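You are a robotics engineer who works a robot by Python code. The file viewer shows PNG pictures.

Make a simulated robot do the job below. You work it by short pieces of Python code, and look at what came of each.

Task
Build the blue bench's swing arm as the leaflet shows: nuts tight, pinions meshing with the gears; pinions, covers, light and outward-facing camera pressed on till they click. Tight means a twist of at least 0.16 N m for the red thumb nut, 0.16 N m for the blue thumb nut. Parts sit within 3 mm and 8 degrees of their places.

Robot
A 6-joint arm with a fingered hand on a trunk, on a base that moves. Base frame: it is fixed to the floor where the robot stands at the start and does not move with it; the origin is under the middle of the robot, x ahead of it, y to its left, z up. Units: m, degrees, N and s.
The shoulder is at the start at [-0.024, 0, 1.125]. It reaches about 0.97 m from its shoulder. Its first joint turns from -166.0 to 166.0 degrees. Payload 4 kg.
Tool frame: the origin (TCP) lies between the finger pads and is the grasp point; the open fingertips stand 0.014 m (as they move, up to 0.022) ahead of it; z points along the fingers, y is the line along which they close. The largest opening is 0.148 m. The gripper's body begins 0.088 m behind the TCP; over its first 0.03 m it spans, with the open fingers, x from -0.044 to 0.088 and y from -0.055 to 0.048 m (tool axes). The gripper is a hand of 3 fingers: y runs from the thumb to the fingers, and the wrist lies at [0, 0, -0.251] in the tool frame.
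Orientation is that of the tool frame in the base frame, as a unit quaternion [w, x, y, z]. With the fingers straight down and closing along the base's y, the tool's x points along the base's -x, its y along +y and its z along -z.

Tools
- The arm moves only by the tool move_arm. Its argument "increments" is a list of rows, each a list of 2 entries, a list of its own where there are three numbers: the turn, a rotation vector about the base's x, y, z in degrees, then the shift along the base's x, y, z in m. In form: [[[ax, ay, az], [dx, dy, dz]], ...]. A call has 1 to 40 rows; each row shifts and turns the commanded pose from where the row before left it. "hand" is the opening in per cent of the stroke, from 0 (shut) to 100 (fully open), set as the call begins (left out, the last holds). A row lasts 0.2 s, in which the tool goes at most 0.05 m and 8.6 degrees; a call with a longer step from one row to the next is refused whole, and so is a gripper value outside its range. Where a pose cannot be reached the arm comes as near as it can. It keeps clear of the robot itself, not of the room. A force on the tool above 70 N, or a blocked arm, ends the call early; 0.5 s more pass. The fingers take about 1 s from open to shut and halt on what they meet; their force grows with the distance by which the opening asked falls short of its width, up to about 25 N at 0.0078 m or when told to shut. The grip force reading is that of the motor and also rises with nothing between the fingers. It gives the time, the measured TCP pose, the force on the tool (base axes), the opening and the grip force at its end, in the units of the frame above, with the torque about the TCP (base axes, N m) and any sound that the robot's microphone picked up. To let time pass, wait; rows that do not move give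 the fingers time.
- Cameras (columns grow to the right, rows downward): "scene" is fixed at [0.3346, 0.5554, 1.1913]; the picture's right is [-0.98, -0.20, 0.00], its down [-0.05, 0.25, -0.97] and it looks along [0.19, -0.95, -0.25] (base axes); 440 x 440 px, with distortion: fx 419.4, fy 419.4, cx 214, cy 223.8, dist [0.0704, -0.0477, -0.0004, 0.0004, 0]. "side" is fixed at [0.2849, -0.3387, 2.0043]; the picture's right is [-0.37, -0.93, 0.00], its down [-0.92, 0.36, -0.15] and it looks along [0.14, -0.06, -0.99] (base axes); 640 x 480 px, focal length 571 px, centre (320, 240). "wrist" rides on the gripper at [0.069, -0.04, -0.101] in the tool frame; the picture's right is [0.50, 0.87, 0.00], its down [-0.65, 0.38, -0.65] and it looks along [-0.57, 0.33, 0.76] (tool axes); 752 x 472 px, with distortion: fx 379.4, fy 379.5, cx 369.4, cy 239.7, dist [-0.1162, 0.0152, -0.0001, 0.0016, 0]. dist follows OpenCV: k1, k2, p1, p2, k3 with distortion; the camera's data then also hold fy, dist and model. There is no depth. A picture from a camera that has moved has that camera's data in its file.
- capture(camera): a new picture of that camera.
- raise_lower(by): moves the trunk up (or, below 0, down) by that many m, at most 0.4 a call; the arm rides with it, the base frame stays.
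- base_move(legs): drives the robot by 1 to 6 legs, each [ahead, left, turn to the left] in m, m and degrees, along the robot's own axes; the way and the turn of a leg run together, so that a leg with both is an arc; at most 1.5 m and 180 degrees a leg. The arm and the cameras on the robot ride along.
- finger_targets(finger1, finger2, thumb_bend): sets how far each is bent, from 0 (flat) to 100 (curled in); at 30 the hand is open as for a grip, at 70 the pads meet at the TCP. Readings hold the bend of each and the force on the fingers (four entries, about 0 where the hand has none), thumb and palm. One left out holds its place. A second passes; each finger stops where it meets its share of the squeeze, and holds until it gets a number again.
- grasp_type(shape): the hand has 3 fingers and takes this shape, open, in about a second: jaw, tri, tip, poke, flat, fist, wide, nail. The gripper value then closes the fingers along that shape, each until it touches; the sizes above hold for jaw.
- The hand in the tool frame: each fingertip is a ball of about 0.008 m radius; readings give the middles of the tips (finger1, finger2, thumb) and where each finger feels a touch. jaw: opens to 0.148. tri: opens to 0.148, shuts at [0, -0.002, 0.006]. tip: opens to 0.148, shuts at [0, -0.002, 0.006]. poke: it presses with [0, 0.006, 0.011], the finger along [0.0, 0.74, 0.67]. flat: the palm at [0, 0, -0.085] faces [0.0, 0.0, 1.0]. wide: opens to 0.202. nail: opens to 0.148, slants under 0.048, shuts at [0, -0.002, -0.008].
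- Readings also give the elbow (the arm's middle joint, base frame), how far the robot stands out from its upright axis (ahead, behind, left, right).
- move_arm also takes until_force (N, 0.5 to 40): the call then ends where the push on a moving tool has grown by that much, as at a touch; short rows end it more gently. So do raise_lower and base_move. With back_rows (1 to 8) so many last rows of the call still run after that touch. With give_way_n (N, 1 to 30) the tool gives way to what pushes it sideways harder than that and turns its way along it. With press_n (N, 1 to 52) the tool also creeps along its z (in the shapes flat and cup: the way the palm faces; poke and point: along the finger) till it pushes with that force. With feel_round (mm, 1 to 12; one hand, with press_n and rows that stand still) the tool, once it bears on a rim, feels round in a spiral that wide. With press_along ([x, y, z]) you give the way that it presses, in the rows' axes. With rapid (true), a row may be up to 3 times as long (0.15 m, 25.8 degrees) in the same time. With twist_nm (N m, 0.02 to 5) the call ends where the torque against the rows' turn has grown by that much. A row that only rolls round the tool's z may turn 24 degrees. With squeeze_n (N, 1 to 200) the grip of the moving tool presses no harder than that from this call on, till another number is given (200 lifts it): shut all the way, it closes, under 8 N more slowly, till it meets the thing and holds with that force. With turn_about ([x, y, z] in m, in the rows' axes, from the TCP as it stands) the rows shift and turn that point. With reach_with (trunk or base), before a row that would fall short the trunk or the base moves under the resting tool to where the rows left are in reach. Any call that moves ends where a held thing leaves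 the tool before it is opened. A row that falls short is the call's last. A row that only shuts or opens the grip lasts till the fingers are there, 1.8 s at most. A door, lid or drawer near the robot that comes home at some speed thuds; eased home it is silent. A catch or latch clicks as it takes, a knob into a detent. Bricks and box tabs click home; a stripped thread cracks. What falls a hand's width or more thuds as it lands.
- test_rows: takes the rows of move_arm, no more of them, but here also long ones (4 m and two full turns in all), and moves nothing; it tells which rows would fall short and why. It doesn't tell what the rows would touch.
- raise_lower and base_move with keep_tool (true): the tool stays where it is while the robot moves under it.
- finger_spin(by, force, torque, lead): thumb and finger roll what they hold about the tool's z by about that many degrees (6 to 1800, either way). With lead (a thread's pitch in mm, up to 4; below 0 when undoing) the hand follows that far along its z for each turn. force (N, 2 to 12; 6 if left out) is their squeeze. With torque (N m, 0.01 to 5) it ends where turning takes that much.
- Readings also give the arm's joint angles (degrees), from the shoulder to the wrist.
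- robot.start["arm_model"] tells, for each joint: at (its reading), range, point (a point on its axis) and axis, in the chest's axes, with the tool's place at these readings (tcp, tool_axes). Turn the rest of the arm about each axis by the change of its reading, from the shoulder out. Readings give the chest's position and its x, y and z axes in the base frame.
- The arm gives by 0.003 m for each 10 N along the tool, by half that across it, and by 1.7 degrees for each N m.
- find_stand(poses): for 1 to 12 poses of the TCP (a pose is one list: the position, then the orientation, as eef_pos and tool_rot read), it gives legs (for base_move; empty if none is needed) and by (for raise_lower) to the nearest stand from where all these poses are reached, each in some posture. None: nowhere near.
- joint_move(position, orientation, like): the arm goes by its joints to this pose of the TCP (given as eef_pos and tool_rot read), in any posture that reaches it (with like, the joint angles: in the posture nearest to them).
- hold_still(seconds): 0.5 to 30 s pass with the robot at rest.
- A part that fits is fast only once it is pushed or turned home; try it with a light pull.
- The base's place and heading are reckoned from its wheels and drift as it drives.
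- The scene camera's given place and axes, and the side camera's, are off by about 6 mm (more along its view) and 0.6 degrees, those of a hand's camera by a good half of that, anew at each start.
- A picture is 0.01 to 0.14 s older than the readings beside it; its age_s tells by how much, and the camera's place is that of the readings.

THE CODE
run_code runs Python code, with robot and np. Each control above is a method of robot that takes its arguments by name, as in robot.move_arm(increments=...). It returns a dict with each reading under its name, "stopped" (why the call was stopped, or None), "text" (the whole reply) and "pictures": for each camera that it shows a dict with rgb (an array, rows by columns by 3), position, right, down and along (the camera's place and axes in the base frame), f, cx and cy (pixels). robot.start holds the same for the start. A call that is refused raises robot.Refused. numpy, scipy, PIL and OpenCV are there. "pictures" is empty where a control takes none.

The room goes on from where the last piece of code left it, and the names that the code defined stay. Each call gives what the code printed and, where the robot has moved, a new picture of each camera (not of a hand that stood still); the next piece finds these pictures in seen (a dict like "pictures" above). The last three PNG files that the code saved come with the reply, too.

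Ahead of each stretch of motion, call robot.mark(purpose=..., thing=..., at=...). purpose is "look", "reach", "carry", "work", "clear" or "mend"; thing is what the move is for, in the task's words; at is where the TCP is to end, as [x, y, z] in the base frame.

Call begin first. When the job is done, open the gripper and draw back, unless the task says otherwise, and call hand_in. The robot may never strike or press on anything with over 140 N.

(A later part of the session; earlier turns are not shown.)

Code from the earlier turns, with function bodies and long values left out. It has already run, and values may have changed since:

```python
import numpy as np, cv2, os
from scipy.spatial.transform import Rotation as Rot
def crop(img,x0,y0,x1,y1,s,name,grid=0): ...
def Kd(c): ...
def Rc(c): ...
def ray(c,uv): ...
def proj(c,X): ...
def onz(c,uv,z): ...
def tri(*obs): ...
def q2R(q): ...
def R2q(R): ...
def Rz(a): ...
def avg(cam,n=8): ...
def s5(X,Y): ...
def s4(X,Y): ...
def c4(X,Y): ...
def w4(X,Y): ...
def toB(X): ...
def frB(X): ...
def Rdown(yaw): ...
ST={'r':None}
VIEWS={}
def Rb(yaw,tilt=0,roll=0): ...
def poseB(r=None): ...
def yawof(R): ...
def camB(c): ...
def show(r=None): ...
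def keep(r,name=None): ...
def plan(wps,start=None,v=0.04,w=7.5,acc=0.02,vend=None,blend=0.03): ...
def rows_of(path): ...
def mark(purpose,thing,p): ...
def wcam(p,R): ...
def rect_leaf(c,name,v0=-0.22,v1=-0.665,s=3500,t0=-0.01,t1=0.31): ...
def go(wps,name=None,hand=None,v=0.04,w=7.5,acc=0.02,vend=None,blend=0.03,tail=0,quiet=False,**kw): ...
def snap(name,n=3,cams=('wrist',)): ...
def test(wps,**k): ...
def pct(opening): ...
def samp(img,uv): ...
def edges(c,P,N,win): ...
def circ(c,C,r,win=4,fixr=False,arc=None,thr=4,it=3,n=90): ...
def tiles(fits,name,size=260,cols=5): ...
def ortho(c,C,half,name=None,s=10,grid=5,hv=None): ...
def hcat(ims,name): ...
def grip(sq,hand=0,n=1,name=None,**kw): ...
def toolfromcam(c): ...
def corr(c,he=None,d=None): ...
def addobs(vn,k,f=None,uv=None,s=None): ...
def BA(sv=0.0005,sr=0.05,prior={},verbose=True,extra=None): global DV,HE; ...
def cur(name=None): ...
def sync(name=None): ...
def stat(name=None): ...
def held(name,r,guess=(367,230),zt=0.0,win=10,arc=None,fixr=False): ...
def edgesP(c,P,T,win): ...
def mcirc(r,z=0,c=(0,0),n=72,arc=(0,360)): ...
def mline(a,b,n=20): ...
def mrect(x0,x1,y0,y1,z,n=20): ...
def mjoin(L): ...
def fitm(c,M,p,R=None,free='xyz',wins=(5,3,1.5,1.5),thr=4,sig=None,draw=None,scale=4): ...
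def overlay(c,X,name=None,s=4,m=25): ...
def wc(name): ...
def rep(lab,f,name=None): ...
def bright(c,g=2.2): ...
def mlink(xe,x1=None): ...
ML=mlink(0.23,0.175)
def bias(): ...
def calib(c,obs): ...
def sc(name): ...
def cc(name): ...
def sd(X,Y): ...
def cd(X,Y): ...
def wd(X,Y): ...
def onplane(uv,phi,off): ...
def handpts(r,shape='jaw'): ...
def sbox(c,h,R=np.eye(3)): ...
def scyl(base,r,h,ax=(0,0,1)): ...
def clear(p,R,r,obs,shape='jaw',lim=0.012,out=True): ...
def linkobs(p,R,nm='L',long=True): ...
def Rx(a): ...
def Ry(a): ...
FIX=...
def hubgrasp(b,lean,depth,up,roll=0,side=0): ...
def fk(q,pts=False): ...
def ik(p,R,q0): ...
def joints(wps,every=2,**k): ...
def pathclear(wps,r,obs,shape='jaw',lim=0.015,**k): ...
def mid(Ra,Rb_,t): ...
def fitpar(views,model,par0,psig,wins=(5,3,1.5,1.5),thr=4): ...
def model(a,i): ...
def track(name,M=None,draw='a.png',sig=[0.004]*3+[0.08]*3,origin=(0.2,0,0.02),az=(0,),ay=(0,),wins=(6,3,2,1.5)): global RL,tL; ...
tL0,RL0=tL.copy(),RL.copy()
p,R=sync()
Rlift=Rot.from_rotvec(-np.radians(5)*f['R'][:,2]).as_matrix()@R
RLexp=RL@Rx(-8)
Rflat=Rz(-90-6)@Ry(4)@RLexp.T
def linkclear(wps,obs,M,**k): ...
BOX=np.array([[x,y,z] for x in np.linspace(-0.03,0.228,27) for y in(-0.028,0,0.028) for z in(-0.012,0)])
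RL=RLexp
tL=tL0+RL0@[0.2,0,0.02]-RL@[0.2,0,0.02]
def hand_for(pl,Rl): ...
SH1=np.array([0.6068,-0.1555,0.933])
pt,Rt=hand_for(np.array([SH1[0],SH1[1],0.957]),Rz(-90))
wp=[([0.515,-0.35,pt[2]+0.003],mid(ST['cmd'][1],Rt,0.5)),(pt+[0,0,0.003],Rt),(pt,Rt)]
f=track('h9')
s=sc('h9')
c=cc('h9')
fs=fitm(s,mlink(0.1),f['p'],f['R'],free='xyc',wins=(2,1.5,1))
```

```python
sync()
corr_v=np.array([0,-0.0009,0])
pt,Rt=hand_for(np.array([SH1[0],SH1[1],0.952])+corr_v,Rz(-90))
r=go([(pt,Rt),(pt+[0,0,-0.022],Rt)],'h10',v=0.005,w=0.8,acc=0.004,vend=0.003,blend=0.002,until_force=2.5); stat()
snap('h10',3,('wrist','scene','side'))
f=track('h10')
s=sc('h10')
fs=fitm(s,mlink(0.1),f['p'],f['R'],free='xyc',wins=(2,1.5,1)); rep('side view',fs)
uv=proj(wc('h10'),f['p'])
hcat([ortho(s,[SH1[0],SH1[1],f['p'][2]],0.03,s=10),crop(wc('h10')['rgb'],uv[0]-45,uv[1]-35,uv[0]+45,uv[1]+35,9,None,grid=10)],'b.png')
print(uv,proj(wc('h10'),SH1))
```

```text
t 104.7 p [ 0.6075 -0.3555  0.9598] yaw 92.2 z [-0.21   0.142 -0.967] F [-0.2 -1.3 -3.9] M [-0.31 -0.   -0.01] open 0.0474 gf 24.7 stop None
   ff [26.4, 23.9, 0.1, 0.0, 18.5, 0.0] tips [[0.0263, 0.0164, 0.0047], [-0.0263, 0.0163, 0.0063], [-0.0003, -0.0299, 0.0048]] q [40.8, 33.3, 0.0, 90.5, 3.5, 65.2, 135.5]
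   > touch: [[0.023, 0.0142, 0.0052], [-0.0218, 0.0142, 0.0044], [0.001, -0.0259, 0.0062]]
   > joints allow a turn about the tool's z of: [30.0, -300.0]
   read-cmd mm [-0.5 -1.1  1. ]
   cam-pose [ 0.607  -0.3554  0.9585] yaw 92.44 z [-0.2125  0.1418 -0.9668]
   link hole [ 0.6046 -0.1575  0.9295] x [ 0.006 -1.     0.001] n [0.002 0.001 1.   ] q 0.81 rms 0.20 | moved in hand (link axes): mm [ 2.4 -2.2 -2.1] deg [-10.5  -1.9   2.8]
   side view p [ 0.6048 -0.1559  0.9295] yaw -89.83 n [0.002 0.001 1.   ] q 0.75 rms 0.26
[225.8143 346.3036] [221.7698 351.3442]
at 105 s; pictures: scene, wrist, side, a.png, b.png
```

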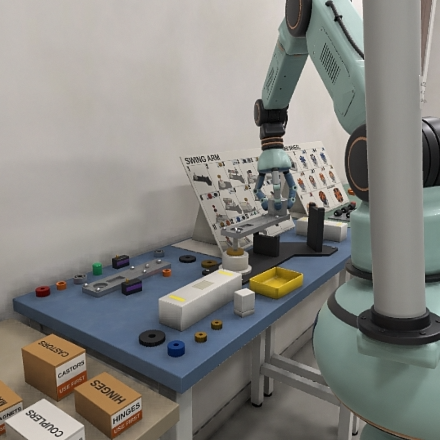

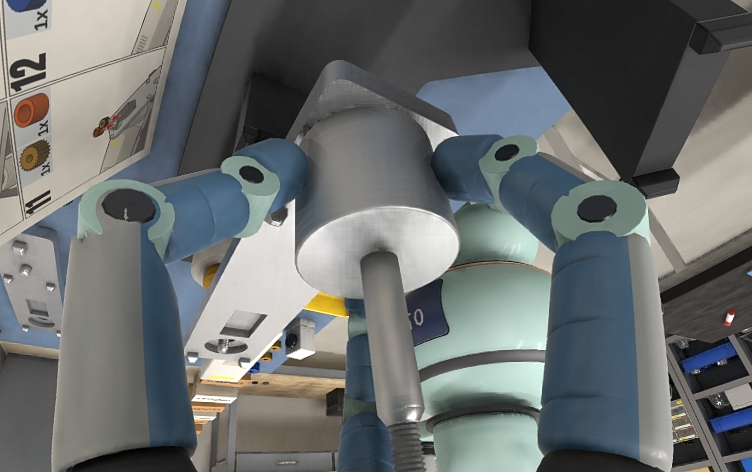

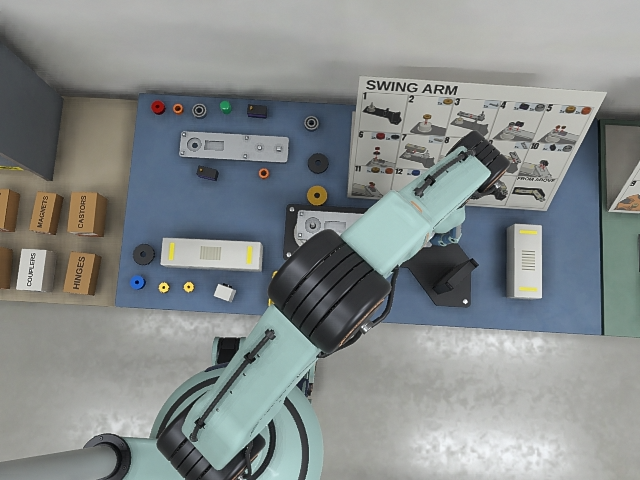

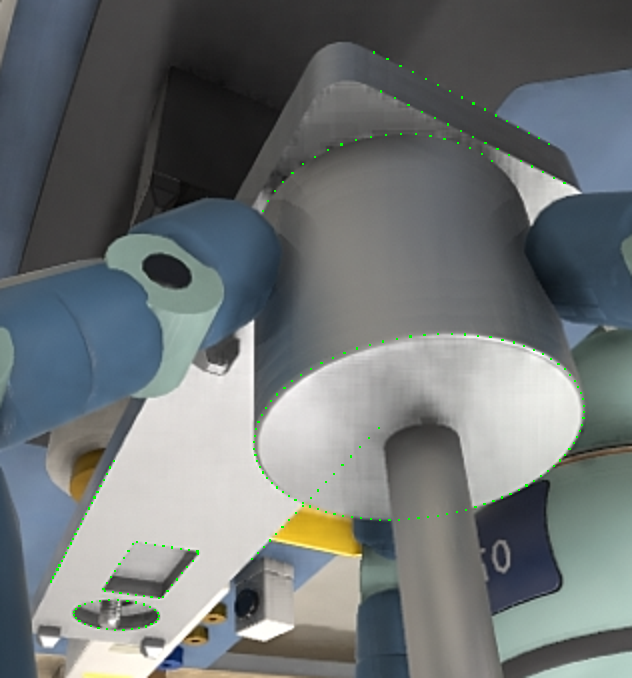

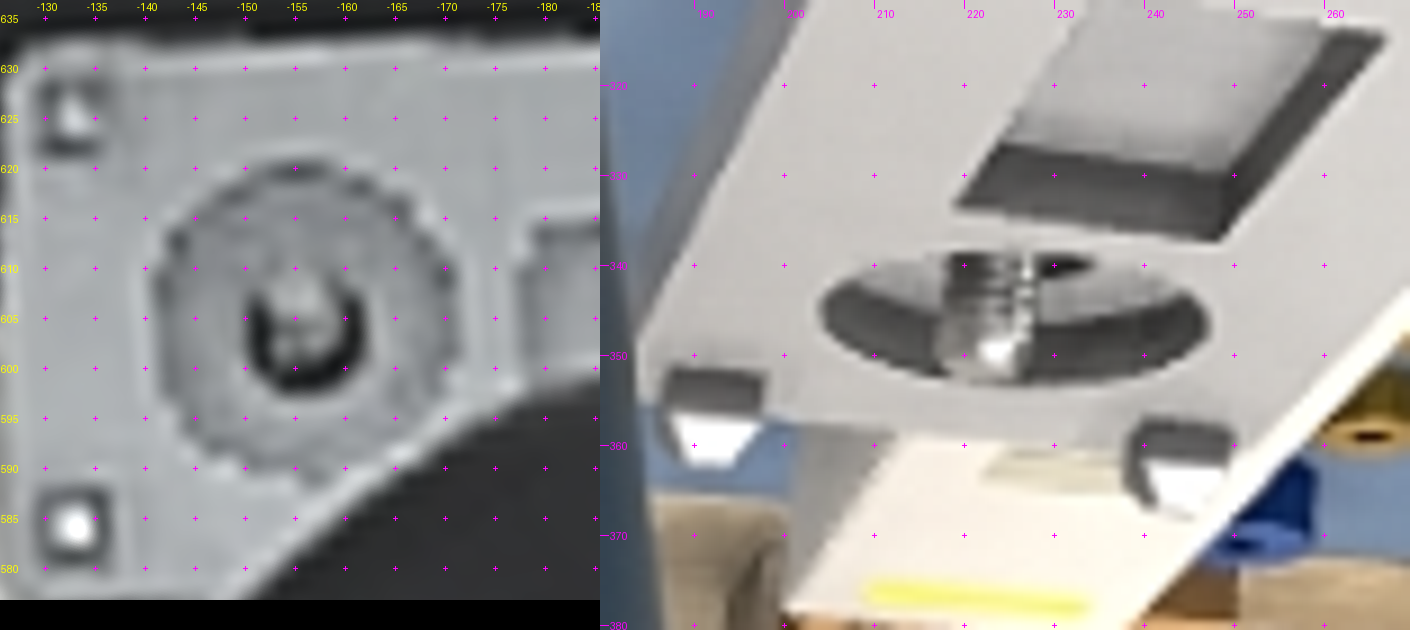

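```python
p,R=ST['cmd']
d=np.array([0.0021,0.0006,0])
hole=f['p']; R2=Rz(-0.2)@R; p2=hole+Rz(-0.2)@(p-hole)+d
r=go([(p2+[0,0,-0.001],R2),(p2+[0,0,-0.022],R2)],'h11',v=0.004,w=0.8,acc=0.003,vend=0.003,blend=0.001,until_force=3); stat()
f=track('h11')
```

```text
t 106.6 p [ 0.6088 -0.356   0.9388] yaw 92.3 z [-0.21   0.151 -0.966] F [ 1.3 -0.  -3.1] M [-0.05 -0.03 -0.1 ] open 0.0474 gf 24.3 stop None
   ff [24.5, 25.0, 0.0, 0.0, 16.5, 0.1] tips [[0.0285, 0.0156, 0.0058], [-0.0241, 0.0168, 0.005], [-0.0003, -0.0299, 0.0048]] q [40.7, 35.5, 0.0, 90.5, 4.1, 63.3, 135.3]
   > touch: [[0.0246, 0.0145, 0.0068], [-0.021, 0.0149, 0.0039], [0.001, -0.0253, 0.0058]]
   > joints allow a turn about the tool's z of: [30.0, -300.0]
   read-cmd mm [-0.7 -2.3  2. ]
   cam-pose [ 0.6076 -0.3569  0.9367] yaw 92.28 z [-0.2092  0.1524 -0.9659]
   link hole [ 0.6064 -0.1588  0.9157] x [ 0.001 -0.999 -0.039] n [-0.014 -0.039  0.999] q 0.43 rms 0.36 | moved in hand (link axes): mm [ 3.  -2.2 -1.9] deg [-9.7 -0.2  2.7]
at 107 s; pictures: scene, wrist, side, a.png
```

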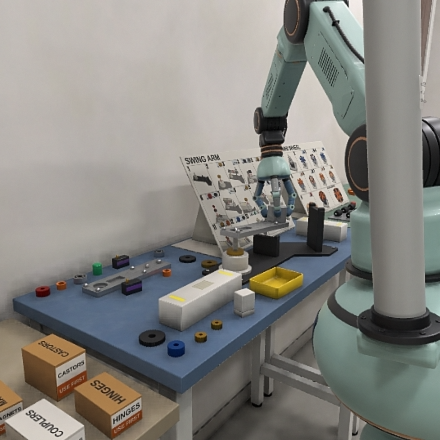

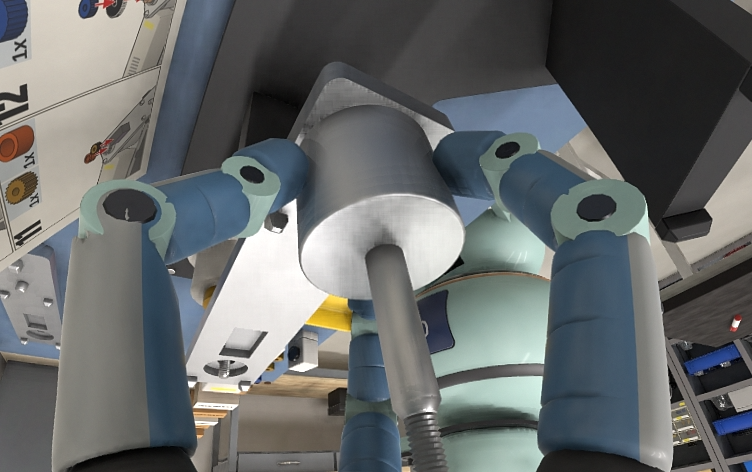

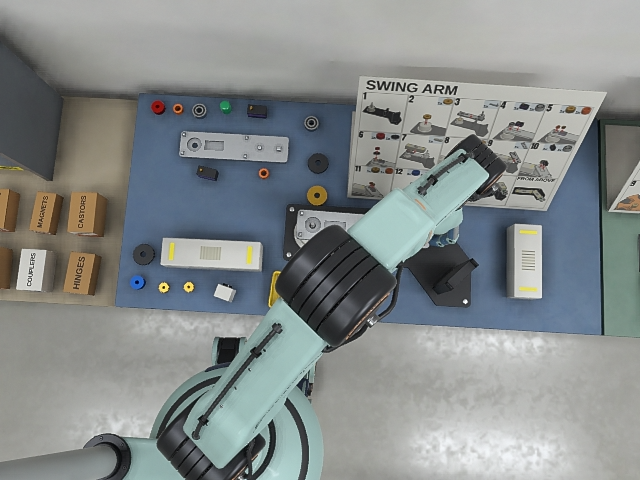

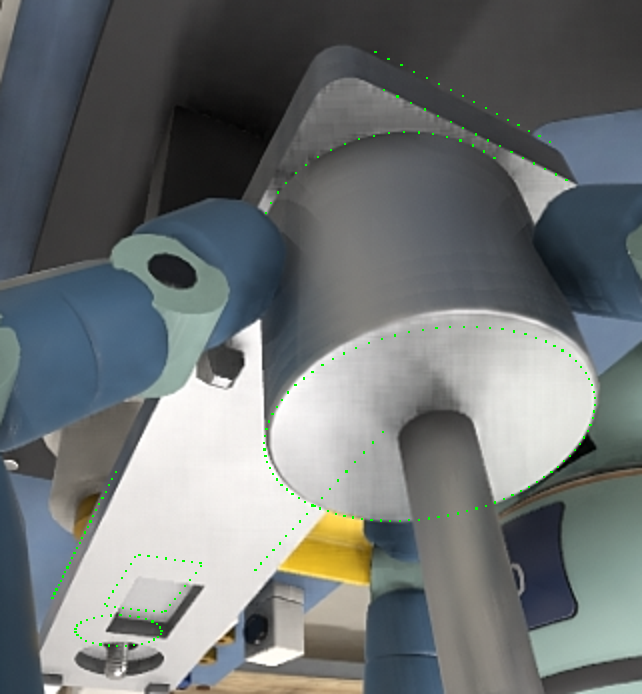

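```python
f=track('h11',ay=(1,2,3,4))
snap('h11f',3,('scene','side')); s=sc('h11f')
fs=fitm(s,mlink(0.1),f['p'],f['R'],free='xyc',wins=(2,1.5,1)); rep('side view',fs)
uv=proj(wc('h11'),f['p'])
hcat([ortho(s,[SH1[0],SH1[1],f['p'][2]],0.03,s=10),crop(wc('h11')['rgb'],uv[0]-45,uv[1]-35,uv[0]+45,uv[1]+35,9,None,grid=10)],'b.png')
print(uv,proj(wc('h11'),SH1)); print(np.degrees(np.arcsin(f['R'][2,0])))
crop(VIEWS['h11f']['scene']['rgb'],205,190,305,270,10,'c.png')
```

```text
link hole [ 0.605  -0.1588  0.9261] x [ 0.007 -0.996 -0.092] n [ 0.001 -0.092  0.996] q 0.84 rms 0.18 | moved in hand (link axes): mm [ 3.3 -2.3 -2.1] deg [-10.6   2.8   2.7]
   side view p [ 0.6061 -0.156   0.9261] yaw -89.49 n [ 0.001 -0.092  0.996] q 0.73 rms 0.27
[225.5254 368.2983] [221.1167 378.7387]
-5.269303164812425
at 107 s; pictures: a.png, b.png, c.png
```

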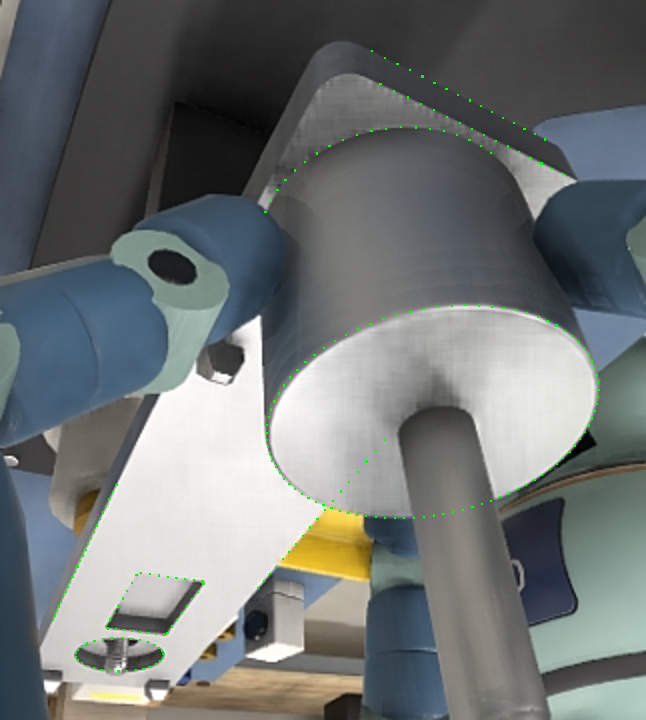

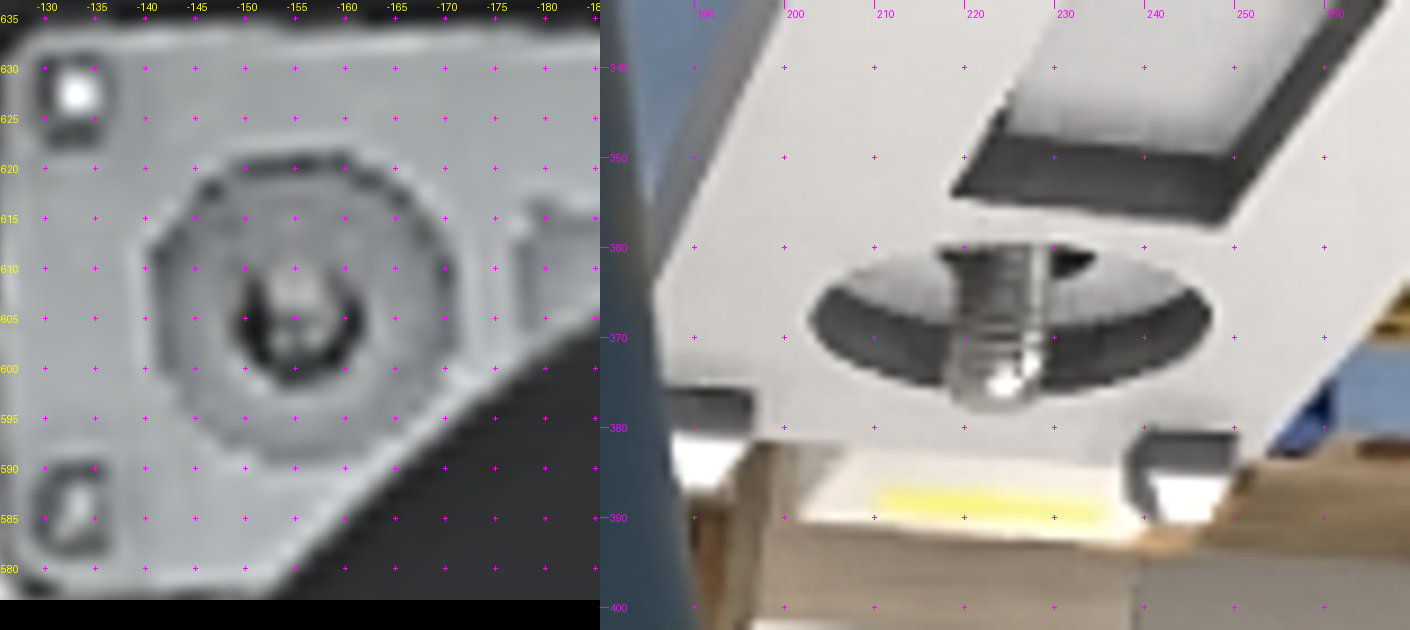

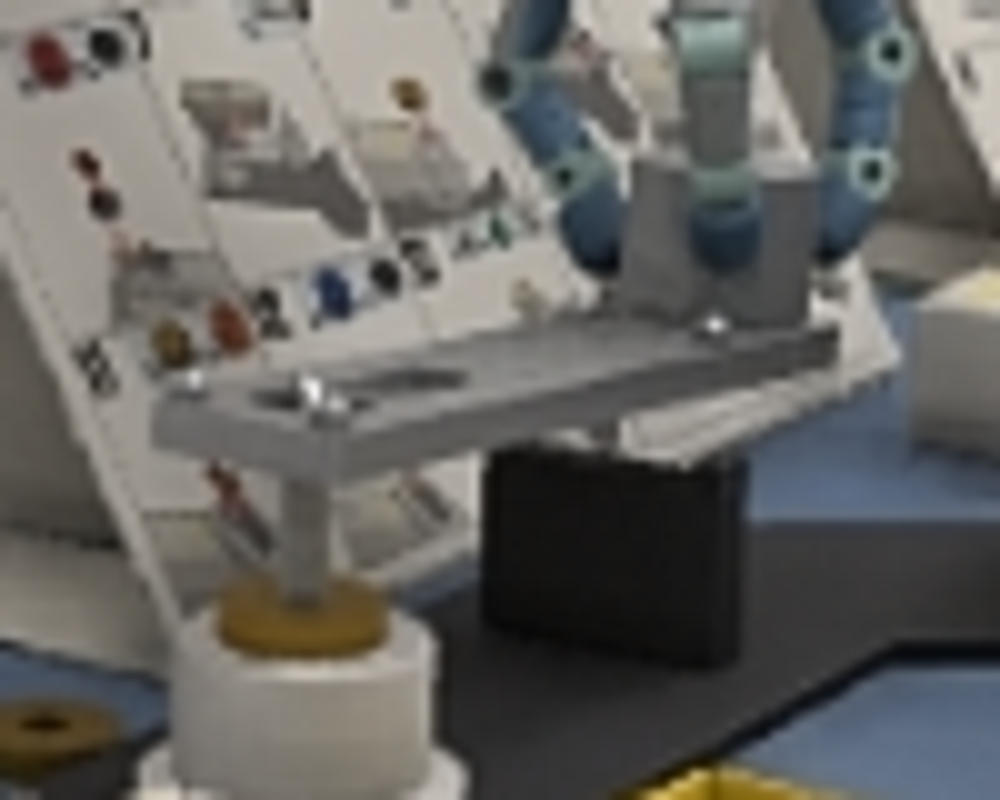

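```python
def meanF(r):
    for l in r['text'].split('\n'):
        if l.startswith('mean force'): return toB(eval(l.split(':')[1]))
r=keep(robot.hold_still(seconds=1.5)); print(meanF(r),toB(r['moment'])); print([k for k in r])
```

```text
[ 0.2936 -0.845  -3.21  ] [-0.046  -0.0434 -0.05  ]
['stopped', 'text', 't', 'eef_pos', 'tool_rot', 'wrist_force', 'mean force', 'moment', 'opening', 'gripper_force', 'shape', 'bend', 'finger forces', 'fingertips', 'touch', 'joint angles', 'elbow', 'trunk travel left (down, up)', 'robot x, y, heading', 'stands out', 'chest position', 'chest axes', 'pictures']
at 108 s; pictures: scene, wrist, side
```

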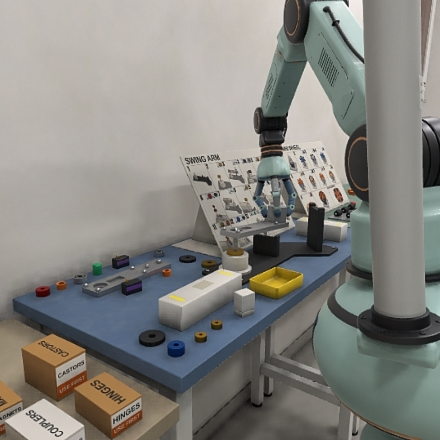

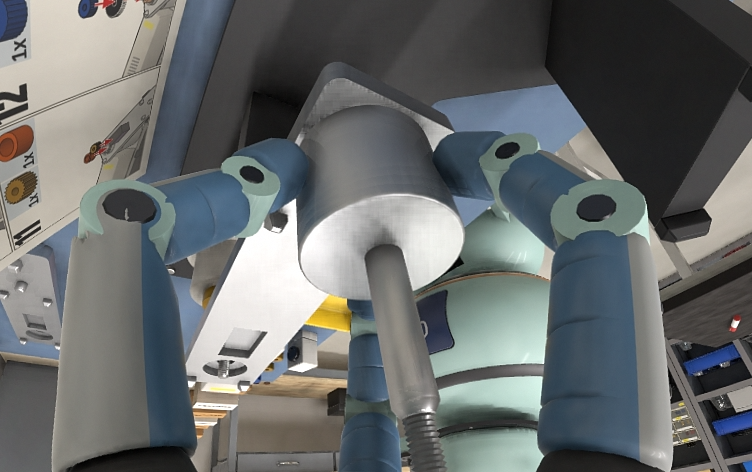

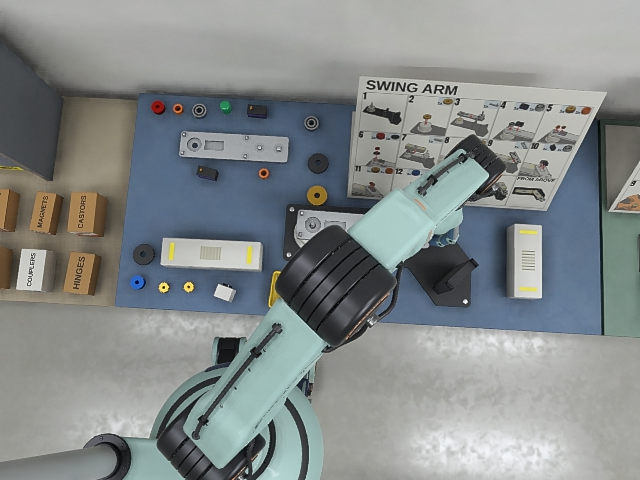

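```python
p,R=ST['cmd']; gpt=p+R@[0,0,0.006]
Rr=Rx(-2.0); print((Rr@np.array([0,1,0]))[2])
p2=gpt+Rr@(p-gpt)+[0.0009,0,0.013]
r=go([(p2,Rr@R)],'h12',v=0.0025,w=0.5,acc=0.002,vend=0.002,tail=3); stat(); print(toB(r['mean force']))
f=track('h12',ay=(-4,-2,0)); print(np.degrees(np.arcsin(f['R'][2,0])))
uv=proj(wc('h12'),f['p']); crop(wc('h12')['rgb'],uv[0]-45,uv[1]-35,uv[0]+45,uv[1]+45,9,'b.png',grid=10)
```

```text
-0.03489949670250097
t 110.4 p [ 0.6094 -0.3541  0.9509] yaw 92.0 z [-0.211  0.115 -0.971] F [ 1.2 -2.3 -3.1] M [-0.2   0.02  0.07] open 0.0468 gf 25.1 stop None
   ff [25.0, 24.7, 0.1, 0.0, 15.3, 0.1] tips [[0.028, 0.0167, 0.0058], [-0.0253, 0.0156, 0.0036], [-0.0001, -0.0302, 0.006]] q [39.8, 33.3, 0.0, 91.6, 2.2, 62.8, 137.5]
   > mean force: [-1.27, -2.03, -3.96]
   > touch: [[0.0239, 0.0136, 0.0061], [-0.0209, 0.0145, 0.0035], [0.0012, -0.025, 0.006]]
   > joints allow a turn about the tool's z of: [30.0, -310.0]
   read-cmd mm [-0.9 -0.5  1. ]
   cam-pose [ 0.61   -0.3549  0.9506] yaw 91.99 z [-0.212   0.1113 -0.9709]
[-0.2957 -2.3762 -3.96  ]
   link hole [ 0.6076 -0.1573  0.9271] x [ 0.003 -1.    -0.027] n [ 0.025 -0.027  0.999] q 0.82 rms 0.20 | moved in hand (link axes): mm [ 3.  -2.2 -2.2] deg [-11.9   1.5   2.4]
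-1.5706730913667808
at 110 s; pictures: scene, wrist, side, a.png, b.png
```

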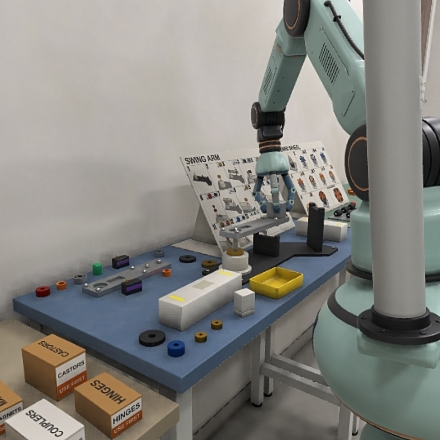

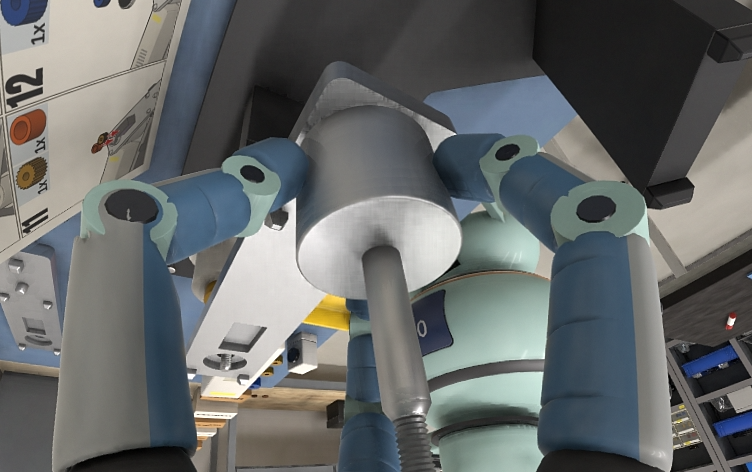

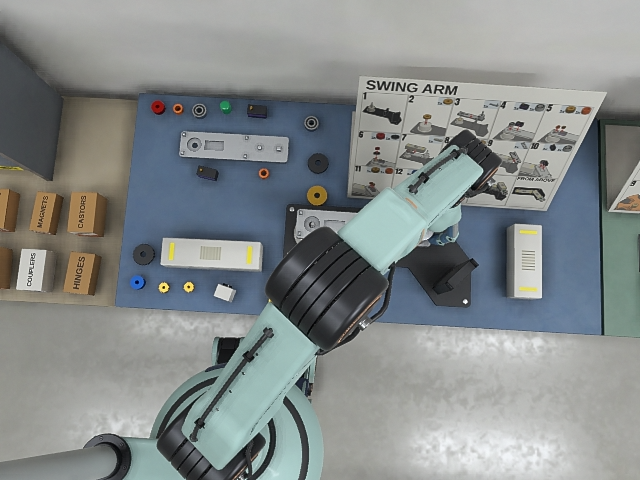

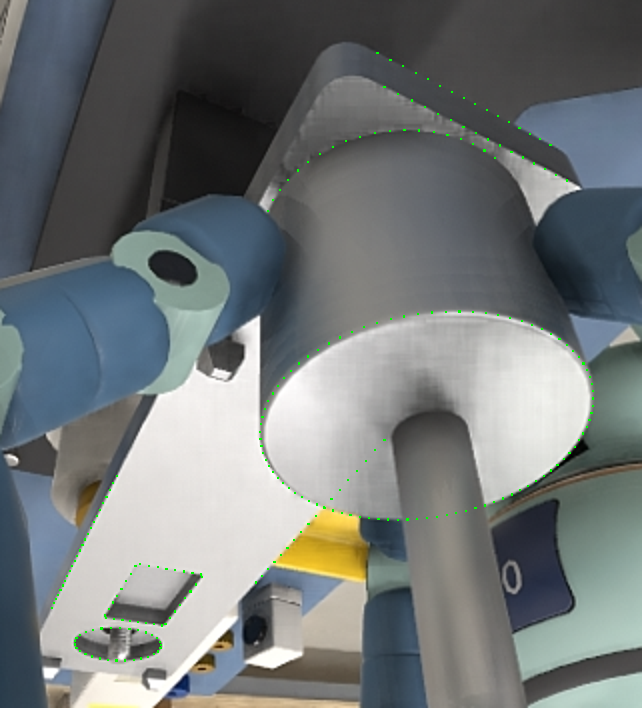

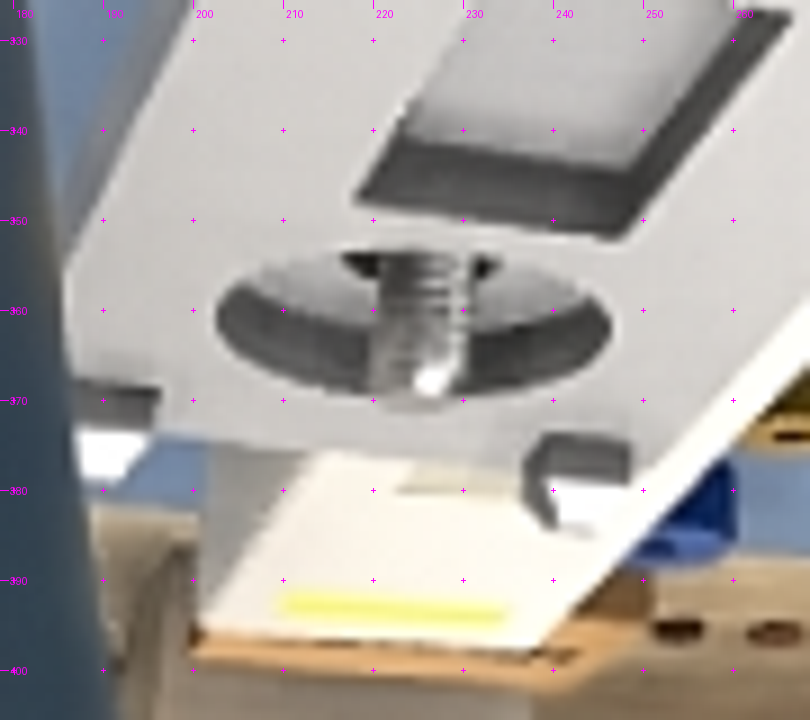

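```python
p,R=ST['cmd']
r=go([(p+[0,-0.0024,0],R)],'h13',v=0.001,acc=0.001,vend=0.001,tail=4); stat(); print(toB(r['mean force']))
f=track('h13',ay=(-3,-1.5,0)); print(np.degrees(np.arcsin(f['R'][2,0])))
uv=proj(wc('h13'),f['p']); crop(wc('h13')['rgb'],uv[0]-45,uv[1]-35,uv[0]+45,uv[1]+45,9,'b.png',grid=10)
```

```text
t 112.3 p [ 0.6093 -0.3567  0.9505] yaw 92.0 z [-0.216  0.115 -0.97 ] F [-0.6  3.4 -5.3] M [-0.15  0.04  0.14] open 0.0471 gf 25.1 stop None
   ff [24.4, 24.9, 0.1, 0.0, 15.5, 0.0] tips [[0.0262, 0.0163, 0.0048], [-0.0259, 0.0158, 0.0055], [-0.0001, -0.0302, 0.006]] q [40.0, 33.6, 0.0, 91.3, 2.2, 62.9, 137.2]
   > mean force: [0.08, 2.73, -4.66]
   > touch: [[0.022, 0.015, 0.0052], [-0.0219, 0.0138, 0.0041], [0.0006, -0.0242, 0.0065]]
   > joints allow a turn about the tool's z of: [30.0, -310.0]
   read-cmd mm [-1.  -0.7  0.6]
   cam-pose [ 0.6087 -0.3561  0.9502] yaw 92.17 z [-0.213   0.1123 -0.9706]
[-1.0784  2.5092 -4.66  ]
   link hole [ 0.6071 -0.1581  0.921 ] x [-0.001 -1.     0.002] n [0.034 0.002 0.999] q 0.81 rms 0.21 | moved in hand (link axes): mm [ 2.  -2.3 -2.1] deg [-12.3  -0.3   2.1]
0.10114354224562497
at 112 s; pictures: scene, wrist, side, a.png, b.png
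```

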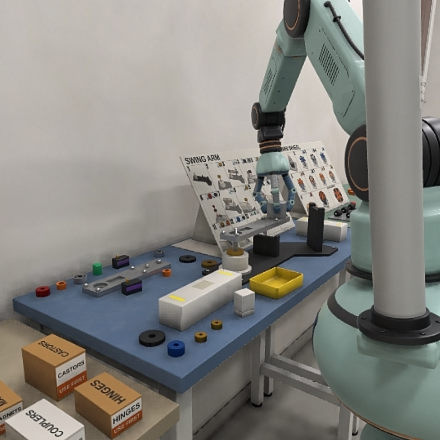

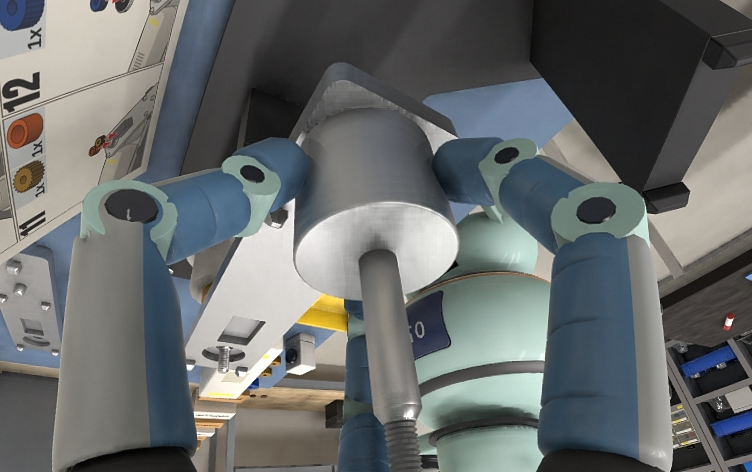

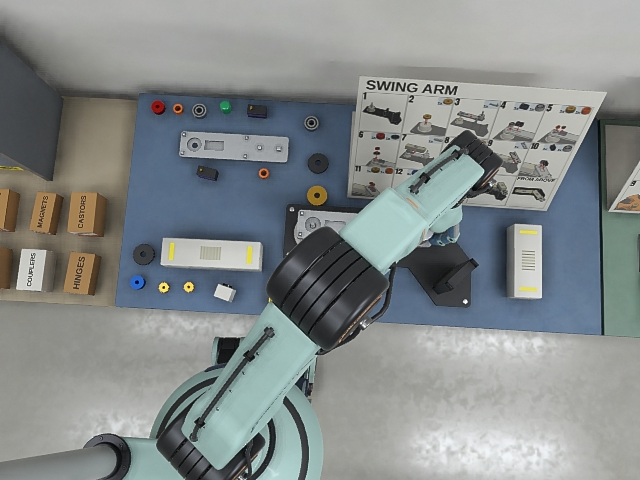

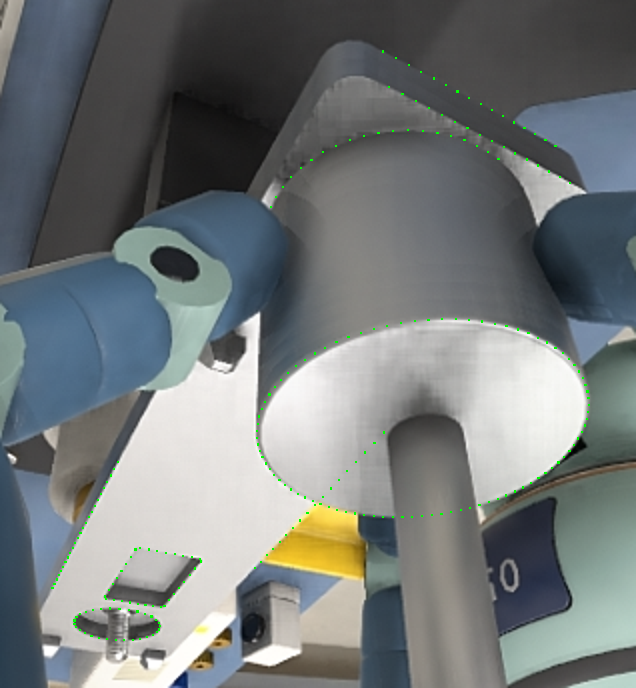

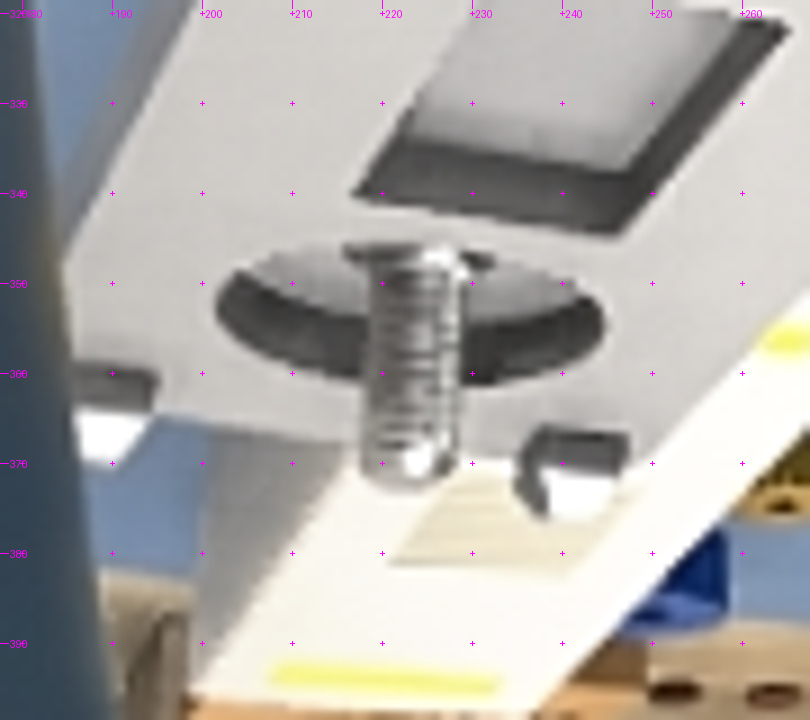

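```python
p,R=ST['cmd']; piv=f['p']+f['R']@[0.2,0,-0.009]
Rr=Ry(-1.5); p2=piv+Rr@(p-piv)+[-0.0005,0.0009,0]
r=go([(p2+[0,0,-0.003],Rr@R),(p2+[0,0,-0.018],Rr@R)],'h14',v=0.003,w=0.6,acc=0.002,vend=0.002,blend=0.001,tail=2); stat(); print(toB(r['mean force']))
f=track('h14',ay=(-1.5,0,1.5)); print(np.degrees(np.arcsin(f['R'][2,0])),'at rest',f['p']+f['R']@[0.15,0,-0.012])
snap('h14f',2,('scene','side')); crop(VIEWS['h14f']['scene']['rgb'],205,190,305,270,10,'c.png')
```

```text
t 115.0 p [ 0.609  -0.3551  0.9322] yaw 91.8 z [-0.187  0.11  -0.976] F [-0.8  0.6 -4.5] M [-0.24 -0.    0.04] open 0.0473 gf 24.8 stop None
   ff [25.1, 23.7, 0.0, 0.0, 15.8, 0.1] tips [[0.0265, 0.0165, 0.0056], [-0.0259, 0.0158, 0.0055], [-0.0002, -0.0308, 0.0057]] q [40.3, 34.2, 0.0, 93.5, 3.3, 58.9, 136.4]
   > mean force: [0.21, 0.88, -4.87]
   > touch: [[0.0227, 0.0147, 0.0041], [-0.0217, 0.014, 0.0042], [0.001, -0.0247, 0.0057]]
   > joints allow a turn about the tool's z of: [30.0, -300.0]
   read-cmd mm [0.1 0.  0.3]
   cam-pose [ 0.6083 -0.3553  0.9321] yaw 91.84 z [-0.1877  0.1118 -0.9758]
[-0.1806  0.8865 -4.87  ]
   link hole [ 0.6084 -0.1577  0.901 ] x [-0.006 -1.     0.012] n [-0.005  0.012  1.   ] q 0.82 rms 0.26 | moved in hand (link axes): mm [ 2.3 -2.5 -2. ] deg [-11.5  -0.8   2.2]
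0.6644148486007825 at rest [ 0.6076 -0.3079  0.8908]
at 115 s; pictures: scene, wrist, side, a.png, c.png
```

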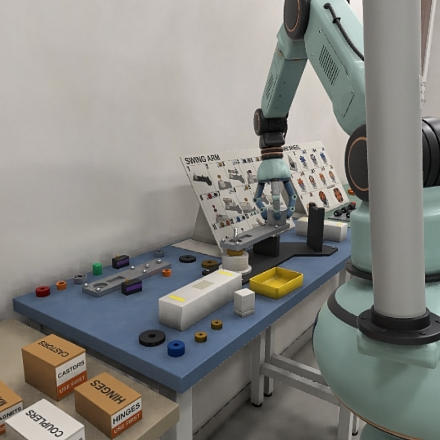

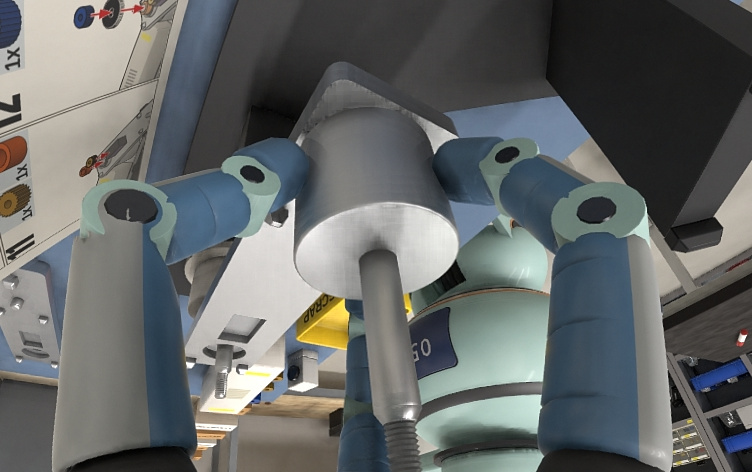

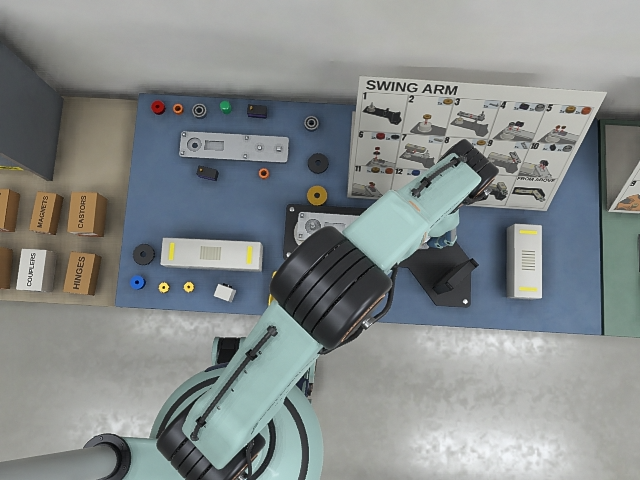

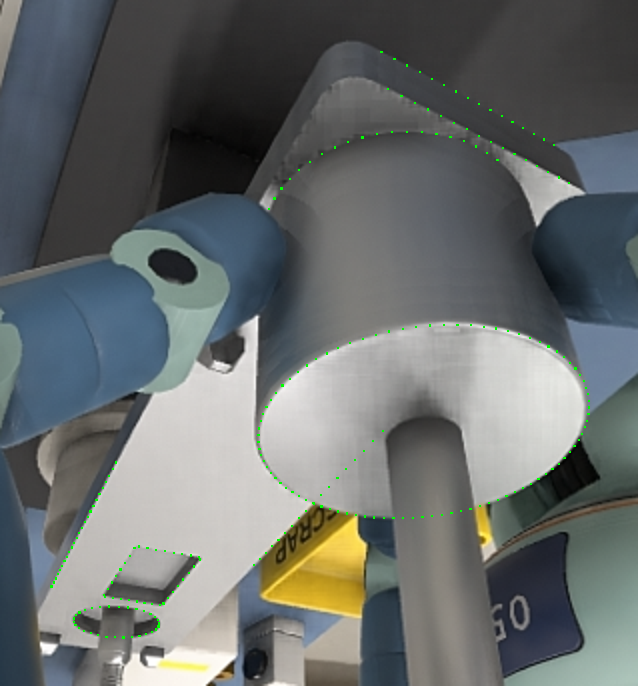

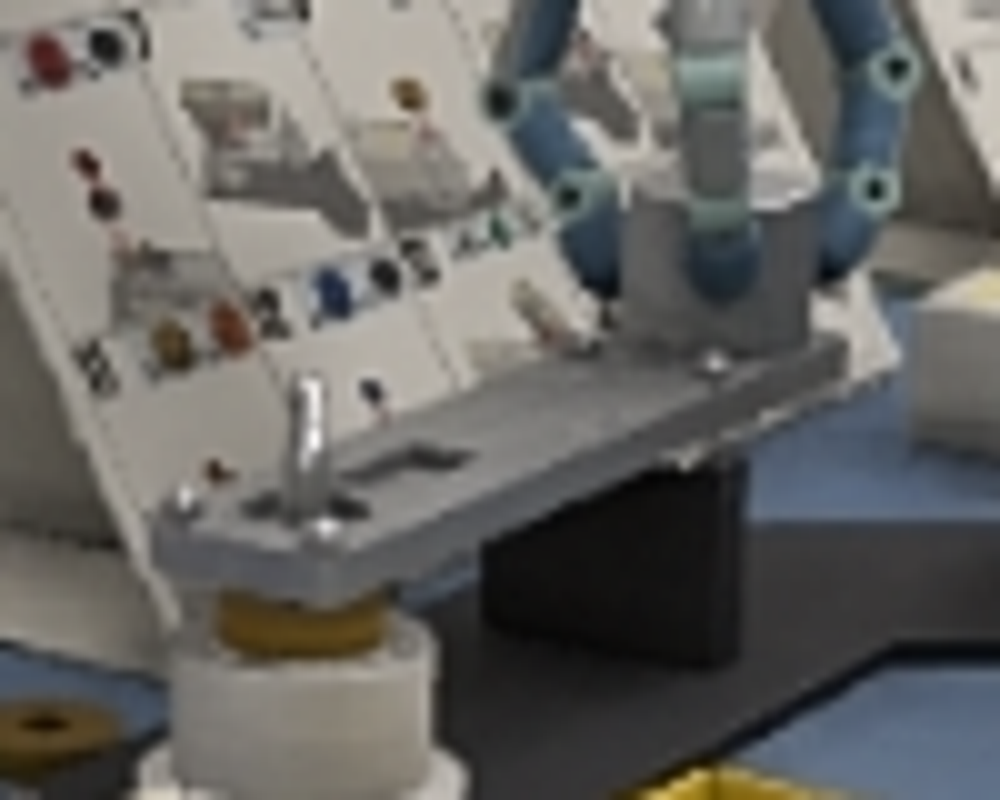

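```python
p,R=ST['cmd']
r=go([(p+[-0.0003,0.0003,-0.0165],R)],'h15',v=0.002,acc=0.002,vend=0.001,until_force=4.5); stat()
f=track('h15',ay=(-1.5,0,1.5)); print(np.degrees(np.arcsin(f['R'][2,0])),'at rest',f['p']+f['R']@[0.15,0,-0.012])
snap('h15f',2,('scene','side')); crop(VIEWS['h15f']['scene']['rgb'],205,190,305,270,10,'c.png')
```

```text
t 116.8 p [ 0.6088 -0.3555  0.9253] yaw 91.9 z [-0.188  0.112 -0.976] F [ 1.6  2.6 -4.4] M [-0.14 -0.05  0.04] open 0.0481 gf 25.4 stop stopped in row 7: the force on the tool changed by as much as was asked; the commanded pose now lies on the row's line, as far along as the tool got
   ff [24.4, 23.4, 0.0, 0.0, 16.6, 0.0] tips [[0.0265, 0.0165, 0.0056], [-0.0252, 0.016, 0.0054], [-0.0002, -0.0308, 0.0057]] q [40.3, 35.0, 0.0, 93.4, 3.4, 58.2, 136.2]
   > touch: [[0.0237, 0.0132, 0.0046], [-0.021, 0.0139, 0.0038], [0.0012, -0.0253, 0.006]]
   > joints allow a turn about the tool's z of: [30.0, -300.0]
   > stopped in row 7: the force on the tool changed by as much as was asked; the commanded pose now lies on the row's line, as far along as the tool got
   read-cmd mm [0. 0. 0.]
   cam-pose [ 0.6084 -0.3552  0.9236] yaw 91.81 z [-0.1864  0.1125 -0.976 ]
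   link hole [ 0.6076 -0.1575  0.8939] x [-0.    -1.     0.004] n [0.006 0.004 1.   ] q 0.79 rms 0.19 | moved in hand (link axes): mm [ 2.2 -2.  -2.1] deg [-12.2  -0.4   2.6]
0.25523961813094753 at rest [ 0.6075 -0.3076  0.8826]
at 117 s; pictures: scene, wrist, side, a.png, c.png
```

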